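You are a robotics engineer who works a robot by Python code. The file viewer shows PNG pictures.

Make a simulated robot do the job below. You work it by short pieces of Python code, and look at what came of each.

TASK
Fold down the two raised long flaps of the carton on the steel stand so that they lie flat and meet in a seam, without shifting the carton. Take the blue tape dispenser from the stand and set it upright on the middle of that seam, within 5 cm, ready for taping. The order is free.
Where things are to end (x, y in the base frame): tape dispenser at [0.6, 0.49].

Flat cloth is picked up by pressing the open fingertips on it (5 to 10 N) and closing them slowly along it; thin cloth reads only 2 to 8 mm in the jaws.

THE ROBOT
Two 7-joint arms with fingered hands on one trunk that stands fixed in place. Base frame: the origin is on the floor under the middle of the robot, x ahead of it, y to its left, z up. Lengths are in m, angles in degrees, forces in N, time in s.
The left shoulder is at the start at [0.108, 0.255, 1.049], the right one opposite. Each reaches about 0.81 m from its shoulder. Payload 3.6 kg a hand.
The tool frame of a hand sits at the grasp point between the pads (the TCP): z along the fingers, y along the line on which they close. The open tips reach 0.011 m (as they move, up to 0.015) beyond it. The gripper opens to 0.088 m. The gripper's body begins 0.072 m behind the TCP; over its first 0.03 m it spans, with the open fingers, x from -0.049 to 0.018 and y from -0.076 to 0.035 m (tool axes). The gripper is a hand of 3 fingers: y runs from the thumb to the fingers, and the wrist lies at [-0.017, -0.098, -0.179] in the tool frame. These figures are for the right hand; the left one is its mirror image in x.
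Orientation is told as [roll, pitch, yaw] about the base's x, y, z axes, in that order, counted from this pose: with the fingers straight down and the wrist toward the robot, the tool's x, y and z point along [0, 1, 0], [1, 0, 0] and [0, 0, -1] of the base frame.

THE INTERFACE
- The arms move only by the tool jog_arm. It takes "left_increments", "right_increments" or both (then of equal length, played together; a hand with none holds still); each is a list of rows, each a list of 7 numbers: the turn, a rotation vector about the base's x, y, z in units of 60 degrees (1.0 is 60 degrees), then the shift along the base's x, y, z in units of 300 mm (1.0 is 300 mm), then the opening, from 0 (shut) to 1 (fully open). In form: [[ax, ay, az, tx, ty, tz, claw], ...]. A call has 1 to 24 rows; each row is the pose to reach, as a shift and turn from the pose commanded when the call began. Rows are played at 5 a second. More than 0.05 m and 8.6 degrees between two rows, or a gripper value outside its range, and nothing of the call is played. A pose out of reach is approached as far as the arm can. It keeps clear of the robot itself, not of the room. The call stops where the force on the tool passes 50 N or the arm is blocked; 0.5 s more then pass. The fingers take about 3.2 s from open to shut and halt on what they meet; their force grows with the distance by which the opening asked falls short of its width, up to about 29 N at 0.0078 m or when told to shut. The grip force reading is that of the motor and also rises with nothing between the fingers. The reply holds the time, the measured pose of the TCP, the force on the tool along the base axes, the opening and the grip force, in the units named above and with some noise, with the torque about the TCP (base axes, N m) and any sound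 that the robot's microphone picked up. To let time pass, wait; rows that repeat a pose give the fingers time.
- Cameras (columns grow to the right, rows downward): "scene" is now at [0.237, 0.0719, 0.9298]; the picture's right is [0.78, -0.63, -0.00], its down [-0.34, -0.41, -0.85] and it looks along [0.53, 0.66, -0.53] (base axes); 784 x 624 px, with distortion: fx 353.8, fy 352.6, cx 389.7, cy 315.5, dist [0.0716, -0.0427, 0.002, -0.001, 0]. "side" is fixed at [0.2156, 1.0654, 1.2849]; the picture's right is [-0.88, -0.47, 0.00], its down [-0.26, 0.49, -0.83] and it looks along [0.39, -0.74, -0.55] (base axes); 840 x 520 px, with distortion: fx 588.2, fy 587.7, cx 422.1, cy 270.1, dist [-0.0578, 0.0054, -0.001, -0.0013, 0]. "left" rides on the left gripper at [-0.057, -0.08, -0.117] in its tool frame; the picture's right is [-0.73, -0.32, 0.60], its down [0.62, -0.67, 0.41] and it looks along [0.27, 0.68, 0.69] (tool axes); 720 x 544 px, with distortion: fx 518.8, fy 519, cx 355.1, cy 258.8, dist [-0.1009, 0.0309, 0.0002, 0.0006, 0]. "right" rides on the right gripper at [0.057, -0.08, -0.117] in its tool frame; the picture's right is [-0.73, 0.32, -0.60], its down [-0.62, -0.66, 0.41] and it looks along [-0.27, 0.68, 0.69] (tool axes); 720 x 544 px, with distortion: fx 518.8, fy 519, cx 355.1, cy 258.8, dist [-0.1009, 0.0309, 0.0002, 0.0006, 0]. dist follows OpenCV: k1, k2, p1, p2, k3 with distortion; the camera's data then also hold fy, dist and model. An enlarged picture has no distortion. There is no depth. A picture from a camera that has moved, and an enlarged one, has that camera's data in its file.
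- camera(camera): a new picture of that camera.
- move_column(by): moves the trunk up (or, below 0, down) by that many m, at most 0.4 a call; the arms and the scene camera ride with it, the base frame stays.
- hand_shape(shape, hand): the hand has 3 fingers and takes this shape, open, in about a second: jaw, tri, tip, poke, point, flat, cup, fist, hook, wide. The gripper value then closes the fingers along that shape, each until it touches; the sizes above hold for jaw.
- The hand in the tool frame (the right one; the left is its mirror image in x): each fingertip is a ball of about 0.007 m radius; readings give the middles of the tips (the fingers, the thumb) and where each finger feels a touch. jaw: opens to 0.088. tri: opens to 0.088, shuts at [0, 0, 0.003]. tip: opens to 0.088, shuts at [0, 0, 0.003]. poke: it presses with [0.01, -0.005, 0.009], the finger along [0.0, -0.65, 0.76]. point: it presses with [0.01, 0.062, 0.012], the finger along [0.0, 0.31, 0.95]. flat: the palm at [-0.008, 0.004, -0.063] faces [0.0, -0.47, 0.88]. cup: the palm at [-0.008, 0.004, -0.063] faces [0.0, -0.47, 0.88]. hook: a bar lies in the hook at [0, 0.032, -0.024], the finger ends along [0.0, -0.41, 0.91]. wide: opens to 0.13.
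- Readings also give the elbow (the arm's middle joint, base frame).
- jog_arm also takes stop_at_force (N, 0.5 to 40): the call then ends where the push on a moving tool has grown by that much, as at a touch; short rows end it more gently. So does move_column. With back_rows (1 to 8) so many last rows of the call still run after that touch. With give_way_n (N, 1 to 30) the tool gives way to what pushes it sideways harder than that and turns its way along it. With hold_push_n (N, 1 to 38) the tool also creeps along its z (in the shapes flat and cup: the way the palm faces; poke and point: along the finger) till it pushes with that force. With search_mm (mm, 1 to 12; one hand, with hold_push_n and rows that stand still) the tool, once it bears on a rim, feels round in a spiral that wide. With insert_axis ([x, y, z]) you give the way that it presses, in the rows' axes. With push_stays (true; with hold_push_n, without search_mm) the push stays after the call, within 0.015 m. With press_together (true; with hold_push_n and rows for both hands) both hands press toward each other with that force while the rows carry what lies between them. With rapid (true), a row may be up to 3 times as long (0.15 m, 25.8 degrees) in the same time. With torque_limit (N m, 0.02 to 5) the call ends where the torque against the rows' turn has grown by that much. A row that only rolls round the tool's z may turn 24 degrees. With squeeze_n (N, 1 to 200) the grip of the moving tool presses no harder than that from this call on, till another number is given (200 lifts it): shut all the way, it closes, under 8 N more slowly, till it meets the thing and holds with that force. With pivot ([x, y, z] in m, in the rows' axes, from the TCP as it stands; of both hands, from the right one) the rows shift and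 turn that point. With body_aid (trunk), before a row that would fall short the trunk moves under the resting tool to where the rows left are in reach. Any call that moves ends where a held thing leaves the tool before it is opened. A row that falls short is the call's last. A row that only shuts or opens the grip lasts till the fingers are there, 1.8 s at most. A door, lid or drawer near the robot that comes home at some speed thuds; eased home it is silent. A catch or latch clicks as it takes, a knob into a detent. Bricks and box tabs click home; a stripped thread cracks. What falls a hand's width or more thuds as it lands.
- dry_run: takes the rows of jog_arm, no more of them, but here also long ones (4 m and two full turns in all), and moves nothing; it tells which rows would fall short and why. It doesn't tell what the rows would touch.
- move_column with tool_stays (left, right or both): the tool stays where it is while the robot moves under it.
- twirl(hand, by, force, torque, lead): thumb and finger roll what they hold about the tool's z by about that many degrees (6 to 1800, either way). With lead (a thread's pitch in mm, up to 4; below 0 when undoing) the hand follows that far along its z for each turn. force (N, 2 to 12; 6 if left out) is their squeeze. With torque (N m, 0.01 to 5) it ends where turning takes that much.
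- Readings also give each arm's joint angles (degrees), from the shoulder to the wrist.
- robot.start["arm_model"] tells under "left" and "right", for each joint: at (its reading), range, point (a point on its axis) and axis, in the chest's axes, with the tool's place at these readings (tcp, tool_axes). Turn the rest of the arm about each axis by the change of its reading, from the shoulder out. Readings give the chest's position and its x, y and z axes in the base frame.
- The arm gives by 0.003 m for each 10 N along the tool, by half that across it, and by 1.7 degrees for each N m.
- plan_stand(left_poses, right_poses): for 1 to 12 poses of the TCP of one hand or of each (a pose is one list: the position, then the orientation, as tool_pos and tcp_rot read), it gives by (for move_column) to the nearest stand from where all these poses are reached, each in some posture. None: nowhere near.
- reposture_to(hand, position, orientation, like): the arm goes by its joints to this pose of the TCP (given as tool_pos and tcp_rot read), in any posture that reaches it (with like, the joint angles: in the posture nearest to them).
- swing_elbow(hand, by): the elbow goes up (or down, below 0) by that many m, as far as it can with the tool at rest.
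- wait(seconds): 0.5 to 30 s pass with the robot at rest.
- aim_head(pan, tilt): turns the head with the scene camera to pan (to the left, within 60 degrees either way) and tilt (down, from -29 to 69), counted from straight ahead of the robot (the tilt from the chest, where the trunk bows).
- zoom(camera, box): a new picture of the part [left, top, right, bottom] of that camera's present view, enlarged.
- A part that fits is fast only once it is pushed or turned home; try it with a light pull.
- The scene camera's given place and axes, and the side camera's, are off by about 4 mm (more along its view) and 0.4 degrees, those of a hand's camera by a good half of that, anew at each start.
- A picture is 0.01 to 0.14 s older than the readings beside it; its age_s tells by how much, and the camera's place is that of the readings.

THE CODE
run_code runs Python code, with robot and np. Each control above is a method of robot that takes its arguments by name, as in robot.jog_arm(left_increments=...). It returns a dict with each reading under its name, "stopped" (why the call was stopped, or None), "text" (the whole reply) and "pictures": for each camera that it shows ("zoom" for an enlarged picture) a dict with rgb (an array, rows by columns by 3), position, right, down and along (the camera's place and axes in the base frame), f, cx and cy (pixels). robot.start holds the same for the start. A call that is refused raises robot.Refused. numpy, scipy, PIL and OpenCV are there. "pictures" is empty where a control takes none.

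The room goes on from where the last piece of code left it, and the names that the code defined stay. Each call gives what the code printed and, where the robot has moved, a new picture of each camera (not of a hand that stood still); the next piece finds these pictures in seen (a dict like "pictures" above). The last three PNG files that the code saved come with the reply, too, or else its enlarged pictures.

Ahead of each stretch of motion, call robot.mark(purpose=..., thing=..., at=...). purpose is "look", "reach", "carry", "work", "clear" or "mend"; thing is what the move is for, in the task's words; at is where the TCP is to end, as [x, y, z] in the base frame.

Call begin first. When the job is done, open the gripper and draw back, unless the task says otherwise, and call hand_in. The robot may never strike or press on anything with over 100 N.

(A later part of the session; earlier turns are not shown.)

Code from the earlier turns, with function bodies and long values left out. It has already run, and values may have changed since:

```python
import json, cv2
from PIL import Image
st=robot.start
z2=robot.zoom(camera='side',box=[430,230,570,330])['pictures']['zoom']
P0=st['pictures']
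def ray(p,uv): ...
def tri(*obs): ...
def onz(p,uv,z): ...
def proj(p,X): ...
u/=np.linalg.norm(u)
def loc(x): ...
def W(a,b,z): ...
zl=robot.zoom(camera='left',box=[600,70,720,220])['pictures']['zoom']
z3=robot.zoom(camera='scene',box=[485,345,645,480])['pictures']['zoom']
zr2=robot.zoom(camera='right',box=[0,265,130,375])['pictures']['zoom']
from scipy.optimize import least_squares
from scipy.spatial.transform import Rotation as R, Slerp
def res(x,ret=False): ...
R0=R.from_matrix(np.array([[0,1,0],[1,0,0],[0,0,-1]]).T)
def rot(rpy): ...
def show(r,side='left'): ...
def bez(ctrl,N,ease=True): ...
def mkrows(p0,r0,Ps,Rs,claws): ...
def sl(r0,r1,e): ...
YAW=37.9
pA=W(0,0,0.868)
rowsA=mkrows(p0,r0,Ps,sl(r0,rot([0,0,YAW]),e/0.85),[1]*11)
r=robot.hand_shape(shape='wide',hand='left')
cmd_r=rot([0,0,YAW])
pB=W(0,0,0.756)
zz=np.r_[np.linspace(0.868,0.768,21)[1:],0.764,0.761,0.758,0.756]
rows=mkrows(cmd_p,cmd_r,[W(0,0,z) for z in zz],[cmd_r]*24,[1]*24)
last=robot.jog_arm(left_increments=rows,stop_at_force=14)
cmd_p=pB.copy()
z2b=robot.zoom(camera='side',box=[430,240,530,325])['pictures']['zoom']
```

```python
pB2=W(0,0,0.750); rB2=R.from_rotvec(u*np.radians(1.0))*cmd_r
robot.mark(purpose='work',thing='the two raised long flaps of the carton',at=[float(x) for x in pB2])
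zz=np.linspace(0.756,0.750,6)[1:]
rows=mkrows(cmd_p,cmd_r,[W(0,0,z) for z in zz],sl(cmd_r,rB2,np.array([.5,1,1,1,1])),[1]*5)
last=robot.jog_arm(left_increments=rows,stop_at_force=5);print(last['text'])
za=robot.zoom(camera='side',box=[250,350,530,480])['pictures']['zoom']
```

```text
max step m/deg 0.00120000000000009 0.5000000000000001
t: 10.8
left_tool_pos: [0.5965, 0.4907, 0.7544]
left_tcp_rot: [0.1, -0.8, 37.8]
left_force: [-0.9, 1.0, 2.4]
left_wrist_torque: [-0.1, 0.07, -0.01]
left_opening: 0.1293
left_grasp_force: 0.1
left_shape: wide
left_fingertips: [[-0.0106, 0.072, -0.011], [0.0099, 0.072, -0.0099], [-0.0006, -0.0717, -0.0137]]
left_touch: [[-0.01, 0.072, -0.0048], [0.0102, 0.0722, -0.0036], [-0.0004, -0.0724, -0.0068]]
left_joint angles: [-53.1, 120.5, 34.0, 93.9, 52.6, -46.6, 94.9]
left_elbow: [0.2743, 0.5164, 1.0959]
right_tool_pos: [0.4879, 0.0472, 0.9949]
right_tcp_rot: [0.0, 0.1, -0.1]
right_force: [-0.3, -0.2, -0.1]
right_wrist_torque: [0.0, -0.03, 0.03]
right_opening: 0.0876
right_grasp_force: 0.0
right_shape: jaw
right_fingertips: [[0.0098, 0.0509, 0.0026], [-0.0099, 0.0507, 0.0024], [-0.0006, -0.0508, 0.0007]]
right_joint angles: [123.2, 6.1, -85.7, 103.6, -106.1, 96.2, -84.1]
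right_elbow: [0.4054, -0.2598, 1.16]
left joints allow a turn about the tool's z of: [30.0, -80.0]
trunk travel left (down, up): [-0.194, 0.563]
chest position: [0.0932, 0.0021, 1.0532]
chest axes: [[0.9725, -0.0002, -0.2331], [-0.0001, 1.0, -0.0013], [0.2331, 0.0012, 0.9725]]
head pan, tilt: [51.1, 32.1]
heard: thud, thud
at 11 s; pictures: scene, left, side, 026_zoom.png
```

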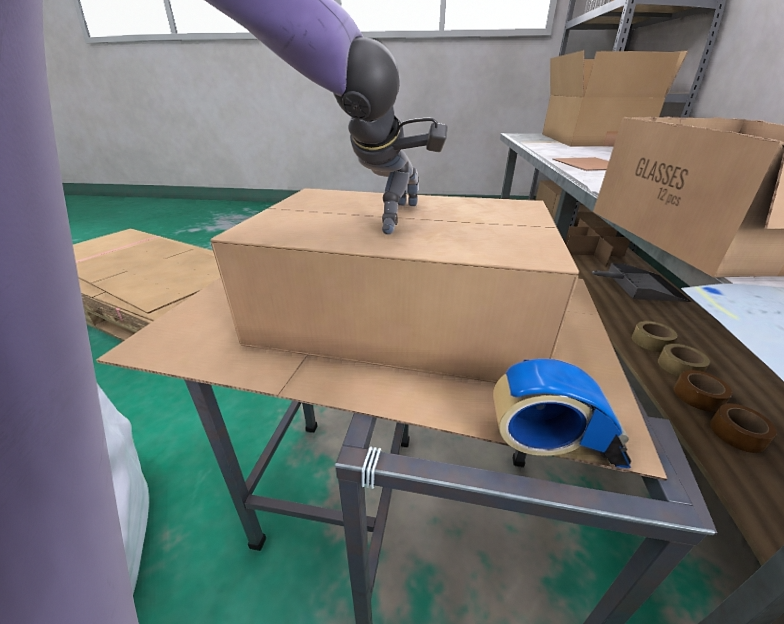

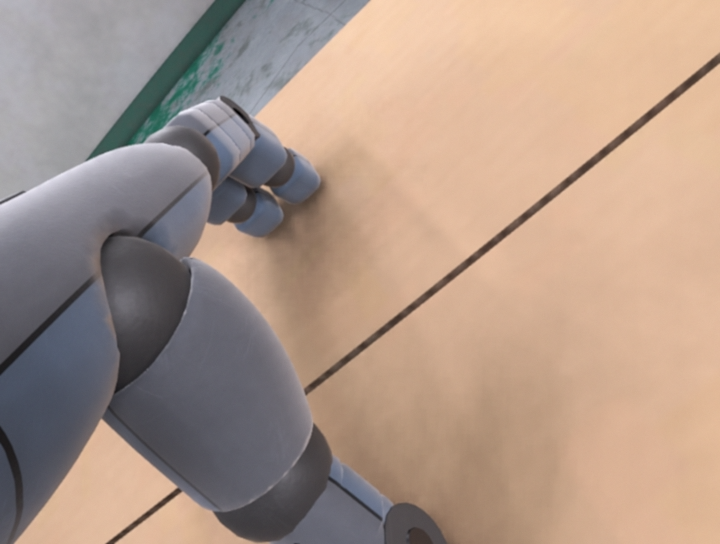

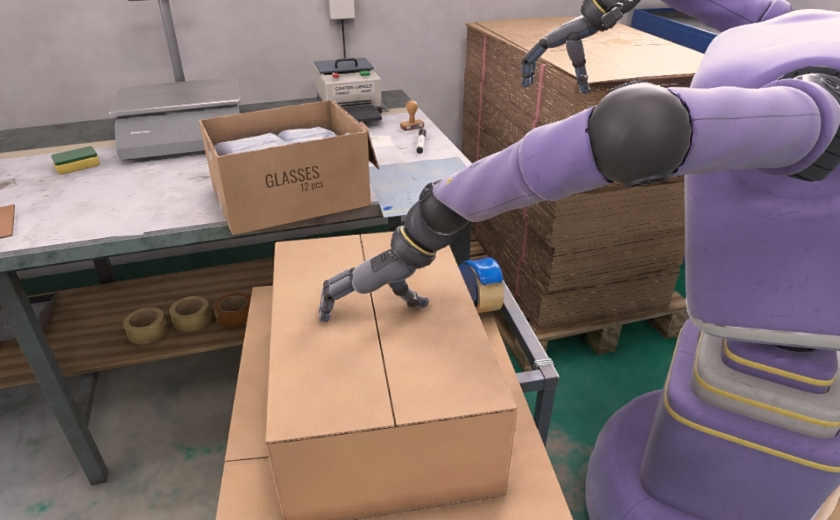

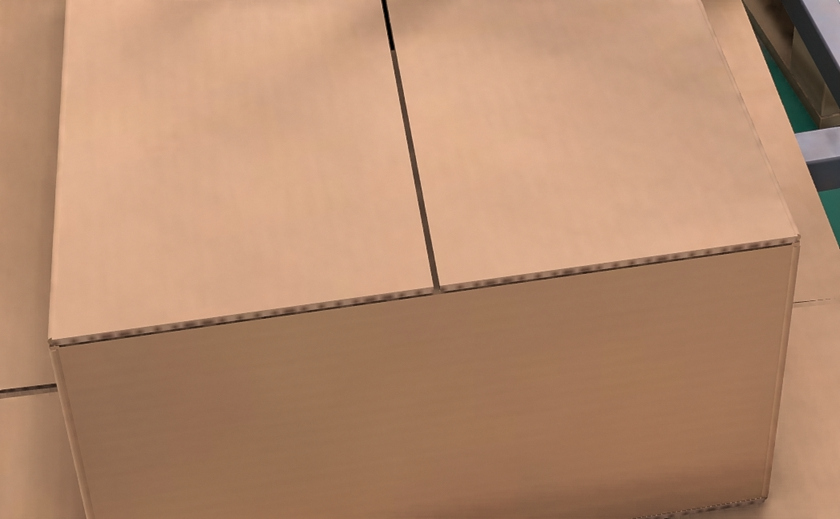

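```python
cmd_p=pB2.copy();cmd_r=rB2
DY=43.8;nd=np.array([np.cos(np.radians(DY)),np.sin(np.radians(DY)),0]);ud=np.array([nd[1],-nd[0],0])
D0=np.array([0.5239,0.1688,0])
def dl(x): x=np.array(x)-D0; return np.array([x@ud,x@nd,x[2]]).round(4)
def DW(a,b,z): return D0+a*ud+b*nd+np.array([0,0,z])
def onn(p,uv,b):
    o,v=ray(p,uv);t=((D0+b*nd)-o)@nd/(v@nd);return dl(o+t*v)
for name,obs in {'plate corner':[(zl,(495,281)),(z2b,(394,215)),(z3,(214,69))],'bolt':[(z2b,(357,302)),(z3,(284,290))],'plate low':[(zl,(507,422)),(z2b,(398,358))],
  'sideplate top':[(z3,(537,292)),(zr2,(207,382))],'sideplate low':[(z3,(462,461)),(zr2,(160,468))],'sideplate low2':[(z3,(572,494)),(zr2,(324,459))],'sideplate 3':[(z3,(629,408)),(zr2,(369,415))],
  'hood rear near':[(z3,(148,236)),(z2,(420,278)),(zl,(706,365))],'hood rear far':[(z3,(128,137)),(z2,(340,289)),(zl,(550,374))]}.items():
    x,e=tri(*obs);print(name,dl(x),e)
print('near-side plate',[onn(z3,uv,-0.002) for uv in [(537,292),(462,461),(572,494),(629,408),(652,410),(612,345)]])
print('hood lip',[onn(z3,uv,0.0) for uv in [(185,244),(250,228),(330,224),(420,240),(520,275),(600,330)]])
print('hole',[onn(z3,uv,0.0) for uv in [(152,390),(330,272),(476,365),(300,474)]])
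print('far plate',[onn(z2b,uv,0.054) for uv in [(398,358),(394,215),(354,149),(306,148),(292,170),(357,302)]])
print('roll far/near edge from side cam')
for uv in [(420,350),(565,330)]:
    o,v=ray(z2b,uv);t=((D0-0.04*ud)-o)@ud/(v@ud);print(dl(o+t*v))
AM=st['arm_model']
def fk(side,q,rd=None):
    rd=rd or last;m=AM[side];Pn=np.array(m['point']+[m['tcp']],float);Ax=np.array(m['axis'],float);T=np.array(m['tool_axes'],float)
    for i in range(7):
        Q=R.from_rotvec(Ax[i]/np.linalg.norm(Ax[i])*np.radians(q[i]-m['at'][i]))
        Pn[i+1:]=Q.apply(Pn[i+1:]-Pn[i])+Pn[i]
        if i<6: Ax[i+1:]=Q.apply(Ax[i+1:])
        T=Q.apply(T)
    Cx=np.array(rd['chest axes']);return Pn@Cx+np.array(rd['chest position']),T@Cx
print(fk('left',last['left_joint angles'])[0].round(3));print(fk('right',last['right_joint angles'])[0].round(3))
```

```text
plate corner [-0.0193  0.0541  0.6754] [0.5, 0.4, 0.3]
bolt [0.0123 0.0487 0.6155] [5.1, 5.1]
plate low [-0.0344  0.0557  0.6327] [0.2, 0.2]
sideplate top [ 0.0352 -0.0023  0.668 ] [2.2, 2.2]
sideplate low [ 0.0357 -0.001   0.6123] [2.0, 2.0]
sideplate low2 [ 0.0617 -0.001   0.6049] [1.9, 1.9]
sideplate 3 [ 0.0636 -0.0021  0.6359] [2.1, 2.1]
hood rear near [-0.038   0.0118  0.6605] [0.7, 0.6, 0.6]
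hood rear far [-0.0386  0.0425  0.662 ] [0.2, 0.5, 0.5]
near-side plate [array([ 0.038 , -0.002 ,  0.6665]), array([ 0.0374, -0.002 ,  0.6122]), array([ 0.0633, -0.002 ,  0.6049]), array([ 0.0662, -0.002 ,  0.6345]), array([ 0.0709, -0.002 ,  0.6346]), array([ 0.057 , -0.002 ,  0.6531])]
hood lip [array([-0.0339, -0.    ,  0.6693]), array([-0.0217, -0.    ,  0.6755]), array([-0.0061,  0.    ,  0.6786]), array([0.0126, 0.    , 0.6763]), array([0.0345, 0.    , 0.669 ]), array([0.0547, 0.    , 0.6552])]
hole [array([-0.0327, -0.    ,  0.6233]), array([-0.0029, -0.    ,  0.6649]), array([ 0.0332, -0.    ,  0.6412]), array([ 0.0051, -0.    ,  0.5999])]
far plate [array([-0.0298,  0.054 ,  0.6292]), array([-0.0194,  0.054 ,  0.6759]), array([0.0166, 0.054 , 0.6773]), array([0.0593, 0.054 , 0.6511]), array([0.0716, 0.054 , 0.6348]), array([0.007 , 0.054 , 0.6253])]
roll far/near edge from side cam
[-0.04    0.0512  0.6389]
[-0.04    0.0034  0.637 ]
[[0.109 0.187 1.05 ]
 [0.109 0.255 1.05 ]
 [0.153 0.336 1.069]
 [0.277 0.516 1.097]
 [0.36  0.509 1.048]
 [0.505 0.442 0.935]
 [0.532 0.463 0.891]
 [0.595 0.491 0.758]]
[[ 0.109 -0.186  1.05 ]
 [ 0.109 -0.254  1.05 ]
 [ 0.197 -0.264  1.081]
 [ 0.403 -0.258  1.159]
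 [ 0.416 -0.163  1.171]
 [ 0.387  0.03   1.176]
 [ 0.42   0.03   1.132]
 [ 0.485  0.047  0.997]]
at 11 s; pictures: none, as the robot has not moved
```

```python
def toolview(p,pos,rpy,xoff=0.0,name='tv.png'):
    Rt=(rot(rpy)*R0).as_matrix()
    ys=np.linspace(0.1,-0.1,800);zs_=np.linspace(-0.12,0.03,600)
    Y,Z=np.meshgrid(ys,zs_);X=np.stack([np.full(Y.size,xoff),Y.ravel(),Z.ravel()],1)@Rt.T+np.array(pos)
    uv=proj(p,X).astype(np.float32).reshape(600,800,2)
    im=cv2.remap(np.ascontiguousarray(p['rgb']),uv[...,0],uv[...,1],cv2.INTER_CUBIC)
    for y in np.arange(-0.08,0.081,0.02):
        c=int((0.1-y)*4000);cv2.line(im,(c,0),(c,599),(0,255,0),1);cv2.putText(im,f'{y:.2f}',(c+2,12),0,0.4,(255,255,0))
    for z in np.arange(-0.1,0.021,0.02):
        c=int((z+0.12)*4000);cv2.line(im,(0,c),(799,c),(0,255,0),1);cv2.putText(im,f'{z:.2f}',(2,c-2),0,0.4,(255,255,0))
    Image.fromarray(im).save(name)
zh=robot.zoom(camera='side',box=[500,0,660,110])['pictures']['zoom']
toolview(zh,last['right_tool_pos'],last['right_tcp_rot'],name='tv_right.png')
toolview(P0['side'],st['left_tool_pos'],st['left_tcp_rot'],name='tv_left0.png')
zh2=robot.zoom(camera='side',box=[300,210,470,335])['pictures']['zoom']
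toolview(zh2,last['left_tool_pos'],last['left_tcp_rot'],name='tv_left.png')
```

```text
at 11 s; pictures: tv_right.png, tv_left0.png, tv_left.png
```

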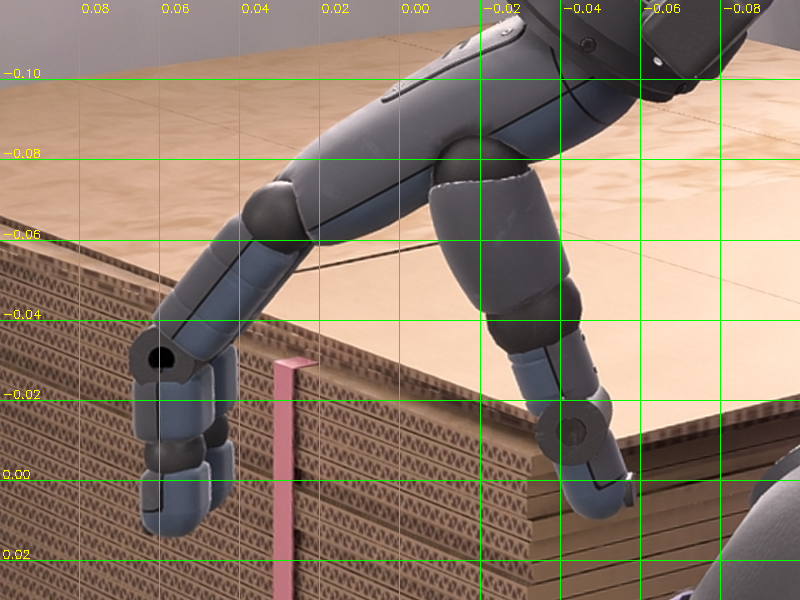

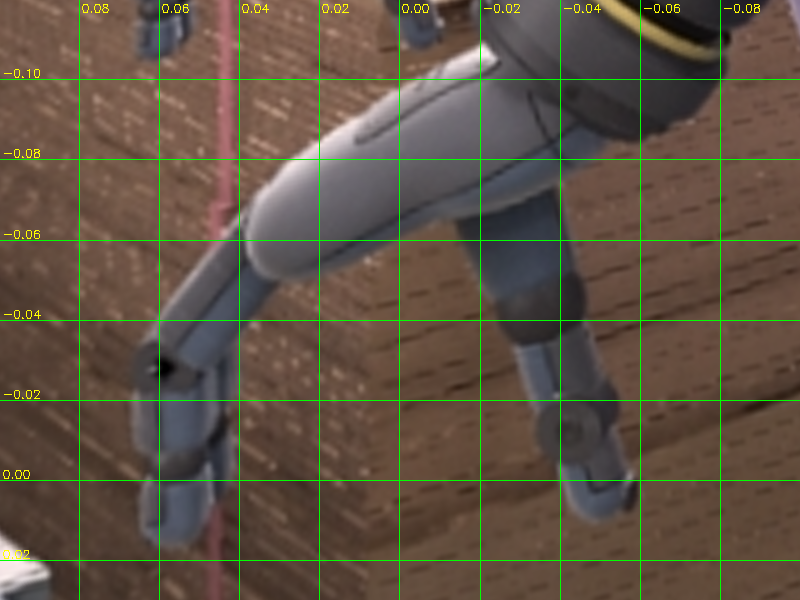

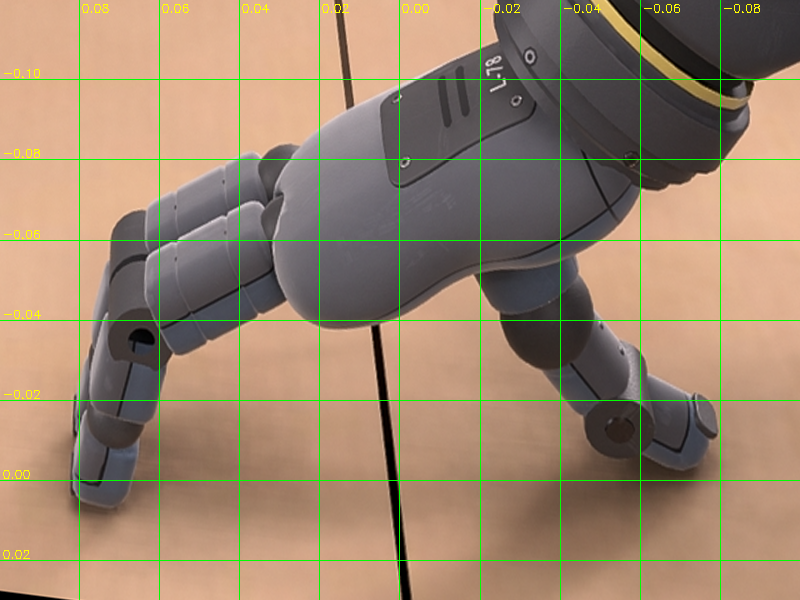

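```python
GA,GB,GZ=0.042,0.0265,0.652
rG=rot([0,0,DY]);pG=DW(GA,GB,GZ);pP=DW(GA,GB,0.708);print(pG,loc(pG))
Rr=(rot(last['right_tcp_rot'])*R0)
rp=Rr.apply([[0.01,0.051,0.003],[0,-0.051,0],[0.01,0.055,-0.03],[0.01,-0.035,-0.04],[0,0,-0.07],[0.057,-0.08,-0.117],[-0.017,-0.05,-0.12],[-0.017,-0.098,-0.179]])+np.array(last['right_tool_pos'])
def boxd(x):
    l=loc(x);d=np.array([abs(l[0])-0.228,abs(l[1])-0.15,l[2]-0.76]);return np.linalg.norm(np.maximum(d,0))+min(d.max(),0)
def check(Ps,Rs,extra):
    for p,r in zip(Ps,Rs):
        T=r*R0;w=T.apply([[0.017,-0.098,-0.179],[-0.057,-0.08,-0.117]])+p
        e=T.apply(extra)+p
        print(loc(p),'wrist/cam to right hand',np.linalg.norm(w[:,None]-rp[None],axis=2).min(1).round(3),'carton',round(min(boxd(x) for x in e),3))
Ps,e=bez([cmd_p,W(0,0,0.85),W(0.06,-0.15,0.81),W(0.16,-0.27,0.81),W(0.235,-0.235,0.75),pP],17)
Rs=sl(cmd_r,rG,e/0.8)
cl=np.interp(np.arange(17),[0,2,10],[1,1,0.66])
rowsP=mkrows(cmd_p,cmd_r,Ps,Rs,cl)
check(Ps,Rs,[[0.02,0.061,0.011],[-0.02,0.061,0.011],[0,-0.06,0.011],[0.047,0.035,-0.055]])
print(robot.dry_run(left_increments=rowsP+mkrows(cmd_p,cmd_r,[pG],[rG],[0.66]))['text'])
```

```text
[0.57209666 0.15682786 0.652     ] [ 0.2485 -0.2264  0.652 ]
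max step m/deg 0.036064763297606765 0.6276330350327384
[ 2.00e-04 -5.00e-04  7.59e-01] wrist/cam to right hand [0.391 0.36 ] carton -0.013
[ 0.0017 -0.004   0.773 ] wrist/cam to right hand [0.384 0.352] carton 0.001
[ 0.0063 -0.0143  0.7888] wrist/cam to right hand [0.368 0.338] carton 0.017
[ 0.0152 -0.0328  0.8014] wrist/cam to right hand [0.344 0.316] carton 0.03
[ 0.0279 -0.0569  0.8089] wrist/cam to right hand [0.316 0.29 ] carton 0.037
[ 0.0438 -0.0841  0.8122] wrist/cam to right hand [0.285 0.261] carton 0.04
[ 0.0623 -0.1126  0.812 ] wrist/cam to right hand [0.255 0.23 ] carton 0.042
[ 0.0834 -0.1411  0.8091] wrist/cam to right hand [0.225 0.199] carton 0.039
[ 0.1066 -0.1682  0.8037] wrist/cam to right hand [0.2  0.17] carton 0.033
[ 0.1316 -0.1923  0.7958] wrist/cam to right hand [0.17  0.145] carton 0.025
[ 0.1574 -0.2119  0.7855] wrist/cam to right hand [0.139 0.127] carton 0.015
[ 0.1828 -0.2255  0.7727] wrist/cam to right hand [0.116 0.119] carton 0.013
[ 0.2059 -0.2324  0.758 ] wrist/cam to right hand [0.104 0.122] carton 0.02
[ 0.2245 -0.2335  0.7426] wrist/cam to right hand [0.105 0.134] carton 0.023
[ 0.2375 -0.2313  0.7281] wrist/cam to right hand [0.114 0.147] carton 0.023
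[ 0.2451 -0.2283  0.7162] wrist/cam to right hand [0.119 0.159] carton 0.02
[ 0.2485 -0.2264  0.708 ] wrist/cam to right hand [0.124 0.168] carton 0.018
max step m/deg 0.3501647375939168 5.984071874146056
left hand would fall short: row 13, 14, 15, 16, 17, 18 (row 13: joint 1, 2 at its end (1 is at the shoulder); short by 0.029 m and 0.0 degrees; another posture of the arm reaches the last pose; with body_aid the robot looks for a place from which the rows are in reach)
left fingertips at the last pose, as now bent (base frame): [[0.63, 0.199, 0.665], [0.616, 0.213, 0.665], [0.519, 0.106, 0.667]]
at 11 s; pictures: scene, side
```

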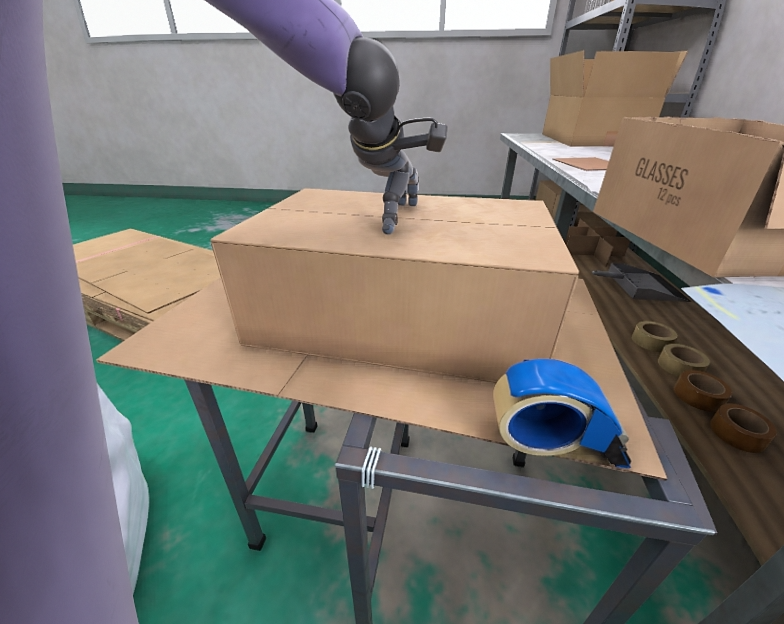

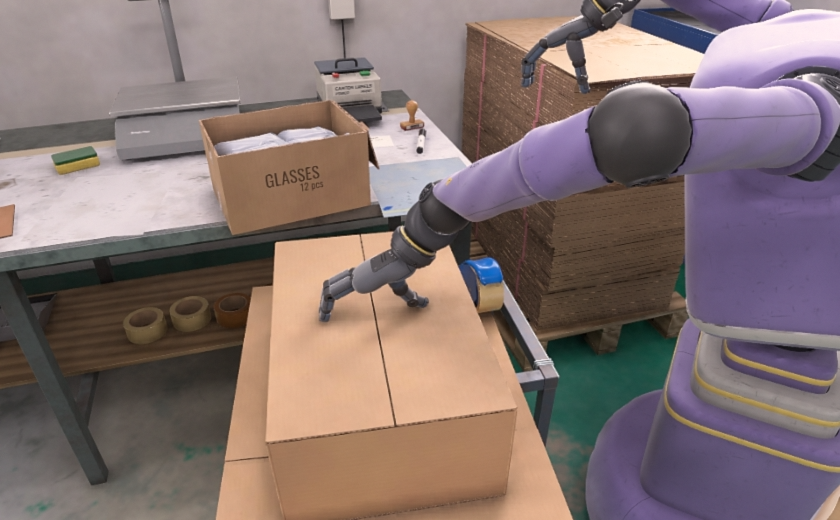

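```python
lim=np.array(AM['left']['range'])
def ik(p,r,q0,w=1e-4,rd=None,fix=None):
    Tt=(r*R0).as_matrix().T
    def f(q):
        Pn,T=fk('left',q,rd)
        e=[(Pn[-1]-p),0.2*R.from_matrix(T.T@Tt).as_rotvec(),w*np.radians(q-q0)]
        if fix: e.append([0.3*fix(q,Pn)])
        return np.concatenate(e)
    s=least_squares(f,np.clip(q0,lim[:,0]+1.01,lim[:,1]-1.01),bounds=(lim[:,0]+1,lim[:,1]-1),max_nfev=60)
    return s.x,np.linalg.norm(s.fun[:6])
np.set_printoptions(suppress=True,linewidth=160)
qn=np.array(last['left_joint angles'])
for ez in [0.85,0.9,0.95,1.0,1.05]:
    q,er=ik(pG,rG,np.array([60,30,90,90,60,-60,60.]),fix=lambda q,Pn:Pn[3,2]-ez);print('grasp',ez,q.round(0),round(er,4),fk('left',q)[0][3].round(3))
for ez in [0.85,0.9,0.95,1.0,1.05]:
    q,er=ik(W(0.025,0,0.83),rot([0,0,YAW]),np.array([40,40,90,90,60,-60,60.]),fix=lambda q,Pn:Pn[3,2]-ez);print('place',ez,q.round(0),round(er,4),fk('left',q)[0][3].round(3))
for lean in [0,15,30,45]:
    rr=R.from_rotvec(-nd*np.radians(lean))*rG
    for dz in [0,-0.1,-0.19]:
        rd=dict(last);rd['chest position']=np.array(last['chest position'])+[0,0,dz]
        q,er=ik(pG,rr,qn,rd=rd);print('same branch lean',lean,dz,q.round(0),round(er,4))
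```

```text
grasp 0.85 [ 28. -22.  -5.  89. -48. -82.  47.] 0.0032 [0.212 0.136 0.779]
grasp 0.9 [ 29. -22.  -5.  88. -48. -82.  47.] 0.0057 [0.215 0.136 0.78 ]
grasp 0.95 [ 30. -22.  -5.  88. -48. -83.  47.] 0.0082 [0.219 0.136 0.781]
grasp 1.0 [ 31. -22.  -5.  87. -48. -83.  48.] 0.011 [0.223 0.136 0.783]
grasp 1.05 [ 31. -22.  -4.  86. -48. -84.  48.] 0.0141 [0.227 0.136 0.785]
place 0.85 [ 48.  32.  -0.  94.  11. -98.  31.] 0.0 [0.284 0.422 0.85 ]
place 0.9 [ 52.  49. -20.  94.  28. -92.  48.] 0.0 [0.264 0.483 0.9  ]
place 0.95 [ 62.  59. -40.  94.  38. -85.  59.] 0.0 [0.256 0.513 0.95 ]
place 1.0 [ 80.  65. -67.  94.  47. -77.  67.] 0.0 [0.255 0.528 1.   ]
place 1.05 [ 105.   67. -100.   94.   54.  -69.   75.] 0.0 [0.259 0.53  1.05 ]
same branch lean 0 0 [-65. 146.  43. 111.  49. -56. 138.] 0.0987
same branch lean 0 -0.1 [-65. 146.  57. 112.  56. -73. 130.] 0.0541
same branch lean 0 -0.19 [-65. 146.  72. 112.  63. -89. 123.] 0.0309
same branch lean 15 0 [-65. 146.  39. 112.  36. -51. 154.] 0.083
same branch lean 15 -0.1 [-65. 146.  53. 115.  46. -68. 145.] 0.0323
same branch lean 15 -0.19 [-65. 146.  69. 116.  54. -85. 136.] 0.0049
same branch lean 30 0 [-65. 146.  35. 114.  22. -48. 171.] 0.0766
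same branch lean 30 -0.1 [-65. 146.  47. 119.  30. -65. 164.] 0.0193
same branch lean 30 -0.19 [-61. 143.  60. 123.  41. -76. 154.] 0.0
same branch lean 45 0 [-65. 146.  36. 112.  21. -46. 171.] 0.0911
same branch lean 45 -0.1 [-65. 145.  45. 119.  21. -62. 171.] 0.0353
same branch lean 45 -0.19 [-64. 139.  56. 128.  22. -73. 169.] 0.0
at 11 s; pictures: none, as the robot has not moved
```

```python
for ez in [0.82,0.85,0.9,0.95,1.0,1.05]:
    q,er=ik(pG,rG,np.array([70,20,-80,90,60,-60,90.]),fix=lambda q,Pn:Pn[3,2]-ez);print('grasp',ez,q.round(0),round(er,4),fk('left',q)[0][3].round(3))
qs,er=ik(W(0,0,0.85),rot([0,0,YAW]),qn);print(qs.round(0),er)
for tgt,ez in [(W(0.12,-0.22,0.84),0.95),(W(0.12,-0.22,0.84),0.88),(W(0.12,-0.22,0.84),1.02)]:
    qe,er=ik(tgt,rG,np.array([70,20,-80,90,60,-60,90.]),fix=lambda q,Pn:Pn[3,2]-ez);print('to',qe.round(0),er)
    for s_ in np.linspace(0,1,9):
        Pn,T=fk('left',qs+(qe-qs)*s_);print('  ',loc(Pn[-1]),'elbow',Pn[3].round(2),'toolz',T[2].round(2))
```

```text
grasp 0.82 [  52.   18.  -59.   90.    4. -101.   93.] 0.0 [0.31  0.327 0.82 ]
grasp 0.85 [ 60.  22. -71.  90.  14. -99. 103.] 0.0 [0.334 0.344 0.85 ]
grasp 0.9 [ 73.  24. -89.  90.  28. -94. 115.] 0.0 [0.366 0.354 0.9  ]
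grasp 0.95 [  86.   22. -107.   90.   40.  -87.  125.] 0.0 [0.392 0.346 0.95 ]
grasp 1.0 [  97.   17. -124.   90.   51.  -78.  134.] 0.0 [0.411 0.323 1.   ]
grasp 1.05 [ 108.    7. -141.   90.   62.  -66.  143.] 0.0 [0.422 0.278 1.05 ]
[-40. 117.  36.  96.  65. -56.  80.] 4.188737283805128e-08
to [  80.   51.  -70.  129.   44. -114.  108.] 0.00509102374213941
   [ 0.   -0.    0.85] elbow [0.25 0.52 1.13] toolz [-0.  0. -1.]
   [-0.0859 -0.0048  0.855 ] elbow [0.2  0.55 1.12] toolz [-0.02  0.02 -1.  ]
   [-0.137  -0.0298  0.8365] elbow [0.16 0.56 1.1 ] toolz [-0.05 -0.02 -1.  ]
   [-0.1458 -0.0634  0.8052] elbow [0.14 0.57 1.06] toolz [-0.07 -0.1  -0.99]
   [-0.1158 -0.0977  0.7767] elbow [0.14 0.56 1.01] toolz [-0.09 -0.17 -0.98]
   [-0.059  -0.1301  0.7636] elbow [0.17 0.55 0.97] toolz [-0.11 -0.22 -0.97]
   [ 0.0082 -0.161   0.7714] elbow [0.21 0.54 0.95] toolz [-0.11 -0.21 -0.97]
   [ 0.071  -0.1909  0.7981] elbow [0.26 0.51 0.95] toolz [-0.08 -0.14 -0.99]
   [ 0.1197 -0.2183  0.8378] elbow [0.31 0.48 0.97] toolz [ 0.01 -0.02 -1.  ]
to [  70.   50.  -59.  130.   38. -114.  101.] 0.016117170172326258
   [ 0.   -0.    0.85] elbow [0.25 0.52 1.13] toolz [-0.  0. -1.]
   [-0.0828 -0.0045  0.8542] elbow [0.2  0.55 1.12] toolz [-0.02  0.03 -1.  ]
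   [-0.1338 -0.0278  0.8372] elbow [0.16 0.56 1.09] toolz [-0.05  0.01 -1.  ]
   [-0.1462 -0.0593  0.8082] elbow [0.14 0.57 1.06] toolz [-0.08 -0.05 -1.  ]
   [-0.1218 -0.0919  0.7804] elbow [0.14 0.56 1.01] toolz [-0.1  -0.12 -0.99]
   [-0.07   -0.1228  0.7657] elbow [0.16 0.55 0.97] toolz [-0.11 -0.17 -0.98]
   [-0.0041 -0.1527  0.7703] elbow [0.2  0.54 0.94] toolz [-0.1  -0.17 -0.98]
   [ 0.0623 -0.1832  0.7944] elbow [0.25 0.51 0.93] toolz [-0.06 -0.13 -0.99]
   [ 0.1189 -0.2149  0.8331] elbow [0.3  0.48 0.94] toolz [ 0.02 -0.05 -1.  ]
to [  95.   51.  -87.  129.   51. -108.  115.] 8.135822419934448e-08
   [ 0.   -0.    0.85] elbow [0.25 0.52 1.13] toolz [-0.  0. -1.]
   [-0.0883 -0.0049  0.856 ] elbow [0.2  0.55 1.12] toolz [-0.01  0.   -1.  ]
   [-0.1375 -0.0318  0.835 ] elbow [0.16 0.56 1.1 ] toolz [-0.03 -0.06 -1.  ]
   [-0.1394 -0.0675  0.8006] elbow [0.14 0.57 1.06] toolz [-0.04 -0.16 -0.99]
   [-0.0997 -0.104   0.7716] elbow [0.15 0.56 1.01] toolz [-0.06 -0.25 -0.97]
   [-0.0358 -0.139   0.7614] elbow [0.18 0.55 0.98] toolz [-0.09 -0.3  -0.95]
   [ 0.0316 -0.1721  0.7731] elbow [0.22 0.54 0.97] toolz [-0.11 -0.28 -0.95]
   [ 0.0862 -0.2009  0.8013] elbow [0.28 0.51 0.98] toolz [-0.09 -0.18 -0.98]
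   [ 0.12 -0.22  0.84] elbow [0.32 0.48 1.02] toolz [-0.  0. -1.]
at 11 s; pictures: none, as the robot has not moved
```

```python
from scipy.interpolate import CubicSpline
def spl(way,N,ramp=0.2):
    way=np.array(way,float);d=np.r_[0,np.cumsum(np.linalg.norm(np.diff(way,axis=0),axis=1)**0.8)]
    Pp=CubicSpline(d,way,bc_type='natural')(np.linspace(0,d[-1],600))
    s=np.r_[0,np.cumsum(np.linalg.norm(np.diff(Pp,axis=0),axis=1))];L=s[-1];s/=L
    k=(np.arange(N)+0.5)/N;v=np.minimum(1,0.15+np.minimum(k,1-k)/ramp);e=np.cumsum(v)/v.sum()
    return np.stack([np.interp(e,s,Pp[:,j]) for j in range(3)],1),e,L
for via in [(-0.03,-0.17,0.81),(-0.06,-0.16,0.81),(-0.09,-0.15,0.81),(-0.12,-0.15,0.81),(-0.06,-0.22,0.80),(-0.10,-0.21,0.80)]:
    way=[cmd_p,W(via[0]*0.2,-0.02,0.805),W(*via),W(0.08,-0.255,0.78),W(0.2,-0.24,0.745),pP]
    Ps,e,L=spl(way,23);Rs=sl(cmd_r,rG,e/0.8)
    rw=mkrows(cmd_p,cmd_r,list(Ps)+[pG],Rs+[rG],[0.7]*24)
    print(via,round(L,3),robot.dry_run(left_increments=rw)['text'].split('\n')[0])
```

```text
max step m/deg 0.055999999999999946 0.380119457317067
(-0.03, -0.17, 0.81) 0.559 left hand would fall short: row 18, 19, 20, 21, 22, 23, 24 (row 18: joint 1, 2 at its end (1 is at the shoulder); short by 0.009 m and 0.0 degrees; another posture of the arm reaches the last pose; with body_aid the robot looks for a place from which the rows are in reach)
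max step m/deg 0.055999999999999946 0.380119457317067
(-0.06, -0.16, 0.81) 0.588 left hand would fall short: row 12, 13, 18, 19, 20, 21, 22, 23, 24 (row 12: joint 4 at its end (1 is at the shoulder); short by 0.031 m and 0.0 degrees; another posture of the arm reaches the last pose; with body_aid the robot looks for a place from which the rows are in reach)
max step m/deg 0.055999999999999946 0.380119457317067
(-0.09, -0.15, 0.81) 0.624 left hand would fall short: row 11, 12, 13, 14, 19, 20, 21, 22, 23, 24 (row 11: joint 4 at its end (1 is at the shoulder); short by 0.015 m and 0.0 degrees; another posture of the arm reaches the last pose; with body_aid the robot looks for a place from which the rows are in reach)
max step m/deg 0.055999999999999946 0.380119457317067
(-0.12, -0.15, 0.81) 0.667 left hand would fall short: row 11, 12, 13, 14, 15 (row 11: joint 4 at its end (1 is at the shoulder); short by 0.023 m and 0.0 degrees; another posture of the arm reaches the last pose; with body_aid the robot looks for a place from which the rows are in reach)
max step m/deg 0.055999999999999946 0.380119457317067
(-0.06, -0.22, 0.8) 0.62 left hand would fall short: row 10, 11, 12, 13, 14 (row 10: joint 4 at its end (1 is at the shoulder); short by 0.009 m and 0.0 degrees; another posture of the arm reaches the last pose; with body_aid the robot looks for a place from which the rows are in reach)
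max step m/deg 0.055999999999999946 0.380119457317067
(-0.1, -0.21, 0.8) 0.666 left hand would fall short: row 10, 11, 12, 13, 14, 15, 16 (row 10: joint 4 at its end (1 is at the shoulder); short by 0.017 m and 0.0 degrees; another posture of the arm reaches the last pose; with body_aid the robot looks for a place from which the rows are in reach)
at 11 s; pictures: scene, side
```

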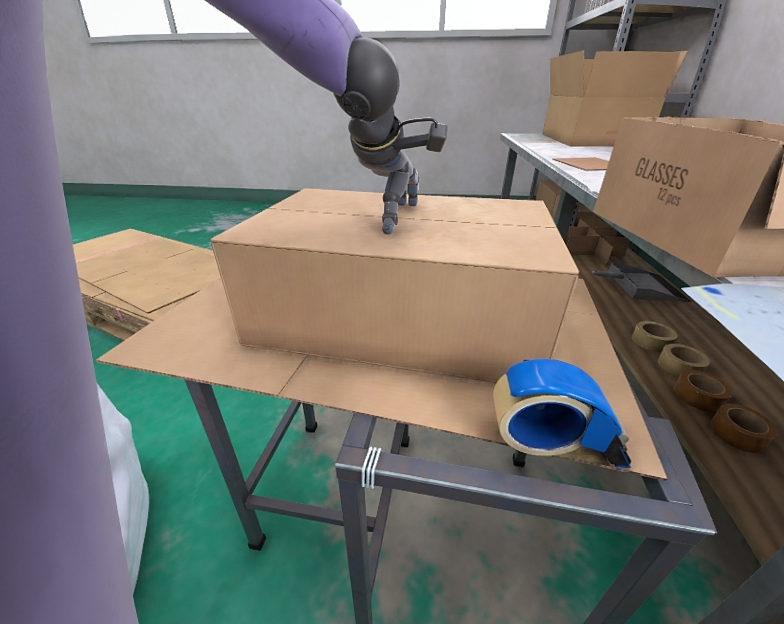

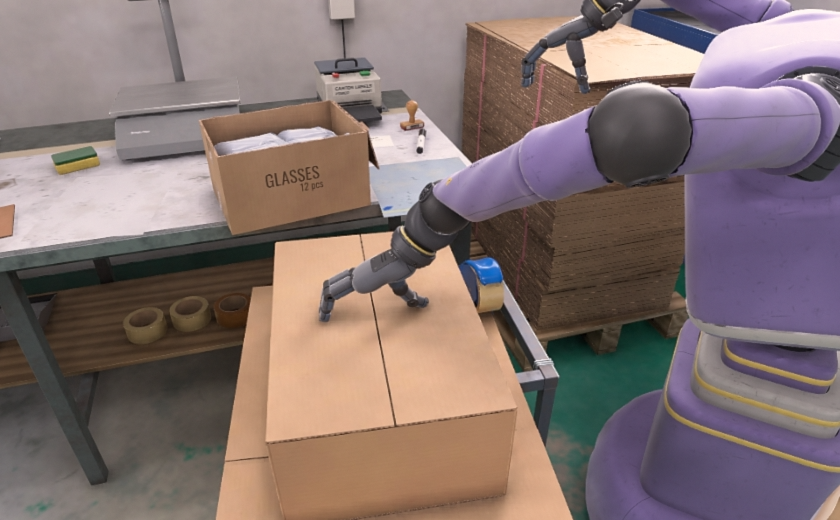

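```python
import io,contextlib,itertools,time
def qrows(*a):
    with contextlib.redirect_stdout(io.StringIO()): return mkrows(*a)
t0=time.time();good=[]
for vu,vn,mn in itertools.product([-0.06,-0.08,-0.10,-0.13],[-0.12,-0.16,-0.19],[-0.19,-0.21]):
    way=[cmd_p,W(vu*0.25,-0.02,0.80),W(vu,vn,0.80),W(0.02,mn,0.795),W(0.12,-0.232,0.78),W(0.21,-0.236,0.745),pP]
    Ps,e,L=spl(way,23);Rs=sl(cmd_r,rG,e/0.8)
    rw=qrows(cmd_p,cmd_r,list(Ps)+[pG],Rs+[rG],[0.7]*24)
    tx=robot.dry_run(left_increments=rw)['text'].split('\n')[0]
    print(vu,vn,mn,round(L,3),tx[:150])
print(time.time()-t0)
```

```text
-0.06 -0.12 -0.19 0.544 left hand would fall short: row 18, 19, 20, 21, 22, 23, 24 (row 18: joint 1, 2 at its end (1 is at the shoulder); short by 0.006 m and 0.0 degrees; an
-0.06 -0.12 -0.21 0.553 left hand would fall short: row 18, 19, 20, 21, 22, 23, 24 (row 18: joint 1, 2 at its end (1 is at the shoulder); short by 0.003 m and 0.0 degrees; an
-0.06 -0.16 -0.19 0.562 left hand would fall short: row 19, 20, 21, 22, 23, 24 (row 19: joint 1, 2 at its end (1 is at the shoulder); short by 0.031 m and 0.0 degrees; anothe
-0.06 -0.16 -0.21 0.565 left hand would fall short: row 19, 20, 21, 22, 23, 24 (row 19: joint 1, 2 at its end (1 is at the shoulder); short by 0.03 m and 0.0 degrees; another
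-0.06 -0.19 -0.19 0.588 left hand would fall short: row 19, 20, 21, 22, 23, 24 (row 19: joint 1, 2 at its end (1 is at the shoulder); short by 0.029 m and 0.0 degrees; anothe
-0.06 -0.19 -0.21 0.583 left hand would fall short: row 19, 20, 21, 22, 23, 24 (row 19: joint 1, 2 at its end (1 is at the shoulder); short by 0.028 m and 0.0 degrees; anothe
-0.08 -0.12 -0.19 0.569 left hand would fall short: row 19, 20, 21, 22, 23, 24 (row 19: joint 1, 2 at its end (1 is at the shoulder); short by 0.03 m and 0.0 degrees; another
-0.08 -0.12 -0.21 0.578 left hand would fall short: row 19, 20, 21, 22, 23, 24 (row 19: joint 1, 2 at its end (1 is at the shoulder); short by 0.029 m and 0.0 degrees; anothe
-0.08 -0.16 -0.19 0.588 left hand would fall short: row 19, 20, 21, 22, 23, 24 (row 19: joint 1, 2 at its end (1 is at the shoulder); short by 0.028 m and 0.0 degrees; anothe
-0.08 -0.16 -0.21 0.59 left hand would fall short: row 19, 20, 21, 22, 23, 24 (row 19: joint 1, 2 at its end (1 is at the shoulder); short by 0.027 m and 0.0 degrees; anothe
-0.08 -0.19 -0.19 0.614 left hand would fall short: row 19, 20, 21, 22, 23, 24 (row 19: joint 1, 2 at its end (1 is at the shoulder); short by 0.026 m and 0.0 degrees; anothe
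-0.08 -0.19 -0.21 0.61 every row is in reach
-0.1 -0.12 -0.19 0.598 left hand would fall short: row 19, 20, 21, 22, 23, 24 (row 19: joint 1, 2 at its end (1 is at the shoulder); short by 0.027 m and 0.0 degrees; anothe
-0.1 -0.12 -0.21 0.605 left hand would fall short: row 19, 20, 21, 22, 23, 24 (row 19: joint 1, 2 at its end (1 is at the shoulder); short by 0.025 m and 0.0 degrees; anothe
-0.1 -0.16 -0.19 0.617 left hand would fall short: row 19, 20, 21, 22, 23, 24 (row 19: joint 1, 2 at its end (1 is at the shoulder); short by 0.025 m and 0.0 degrees; anothe
-0.1 -0.16 -0.21 0.618 every row is in reach
-0.1 -0.19 -0.19 0.642 left hand would fall short: row 19, 20, 21, 22, 23, 24 (row 19: joint 1, 2 at its end (1 is at the shoulder); short by 0.022 m and 0.0 degrees; anothe
-0.1 -0.19 -0.21 0.638 left hand would fall short: row 11 (row 11: joint 4 at its end (1 is at the shoulder); short by 0.032 m and 0.0 degrees; another posture of the arm re
-0.13 -0.12 -0.19 0.643 every row is in reach
-0.13 -0.12 -0.21 0.649 every row is in reach
-0.13 -0.16 -0.19 0.662 every row is in reach
-0.13 -0.16 -0.21 0.663 every row is in reach
-0.13 -0.19 -0.19 0.686 every row is in reach
-0.13 -0.19 -0.21 0.682 left hand would fall short: row 10, 11, 12 (row 10: joint 4 at its end (1 is at the shoulder); short by 0.005 m and 0.0 degrees; another posture of th
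16.761566162109375
at 11 s; pictures: scene, side
```

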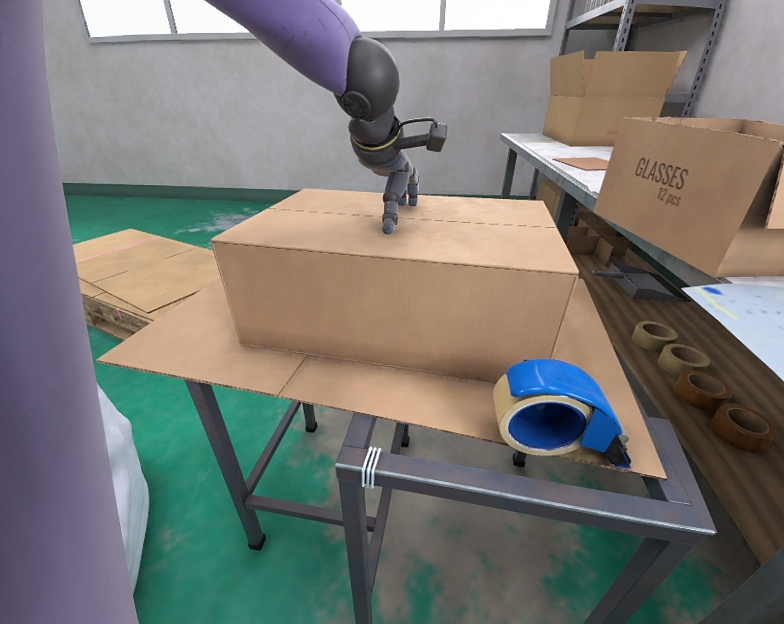

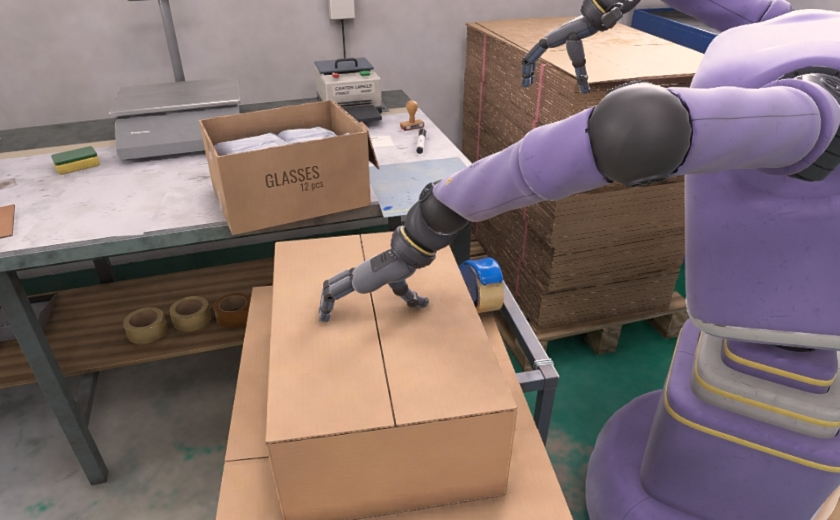

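```python
pM=W(0.15,-0.235,0.785)
way=[cmd_p,W(-0.025,-0.016,0.80),W(-0.125,-0.14,0.805),W(0.02,-0.205,0.80),pM]
Ps,e,L=spl(way,20);Rs=sl(cmd_r,rG,e/0.9)
cl=np.interp(np.arange(20),[0,2,12],[1,1,0.66])
rowsM=mkrows(cmd_p,cmd_r,Ps,Rs,cl)
check(Ps,Rs,[[0.02,0.061,0.011],[-0.02,0.061,0.011],[0,-0.06,0.011],[0.047,0.035,-0.055]])
tx=robot.dry_run(left_increments=rowsM+qrows(cmd_p,cmd_r,[W(0.22,-0.236,0.745),pP,pG],[rG]*3,[0.66]*3))['text'];print(tx)
if tx.startswith('every row'):
    robot.mark(purpose='reach',thing='blue tape dispenser',at=[float(x) for x in pG])
    last=robot.jog_arm(left_increments=rowsM);print(last['text'])
    cmd_p=pM.copy();cmd_r=rG
```

```text
max step m/deg 0.03072531091850364 0.38769497079017085
[-0.0023 -0.0012  0.758 ] wrist/cam to right hand [0.393 0.362] carton -0.014
[-0.0074 -0.0039  0.7731] wrist/cam to right hand [0.389 0.359] carton 0.001
[-0.0181 -0.011   0.793 ] wrist/cam to right hand [0.382 0.357] carton 0.021
[-0.0391 -0.0271  0.808 ] wrist/cam to right hand [0.378 0.36 ] carton 0.036
[-0.062  -0.0467  0.8135] wrist/cam to right hand [0.378 0.367] carton 0.042
[-0.084  -0.0681  0.8144] wrist/cam to right hand [0.381 0.369] carton 0.043
[-0.1041 -0.0912  0.8125] wrist/cam to right hand [0.384 0.368] carton 0.041
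[-0.1202 -0.117   0.8087] wrist/cam to right hand [0.385 0.366] carton 0.038
[-0.1236 -0.1465  0.8041] wrist/cam to right hand [0.377 0.356] carton 0.034
[-0.1033 -0.1687  0.8018] wrist/cam to right hand [0.352 0.333] carton 0.031
[-0.0755 -0.1816  0.8013] wrist/cam to right hand [0.323 0.309] carton 0.031
[-0.0461 -0.1905  0.8011] wrist/cam to right hand [0.295 0.281] carton 0.03
[-0.0162 -0.1975  0.8009] wrist/cam to right hand [0.268 0.253] carton 0.03
[ 0.0139 -0.2038  0.8002] wrist/cam to right hand [0.242 0.226] carton 0.029
[ 0.044  -0.21    0.7987] wrist/cam to right hand [0.219 0.201] carton 0.028
[ 0.0739 -0.2167  0.7961] wrist/cam to right hand [0.198 0.178] carton 0.025
[ 0.1035 -0.2236  0.7924] wrist/cam to right hand [0.175 0.158] carton 0.024
[ 0.1264 -0.2292  0.7889] wrist/cam to right hand [0.153 0.144] carton 0.024
[ 0.1419 -0.233   0.7864] wrist/cam to right hand [0.138 0.134] carton 0.025
[ 0.15  -0.235  0.785] wrist/cam to right hand [0.131 0.129] carton 0.026
left hand would fall short: row 21, 22, 23 (row 21: joint 1, 2 at its end (1 is at the shoulder); short by 0.051 m and 0.0 degrees; another posture of the arm reaches the last pose; with body_aid the robot looks for a place from which the rows are in reach)
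left fingertips at the last pose, as now bent (base frame): [[0.63, 0.199, 0.665], [0.616, 0.213, 0.665], [0.519, 0.106, 0.667]]
at 11 s; pictures: scene, side
```

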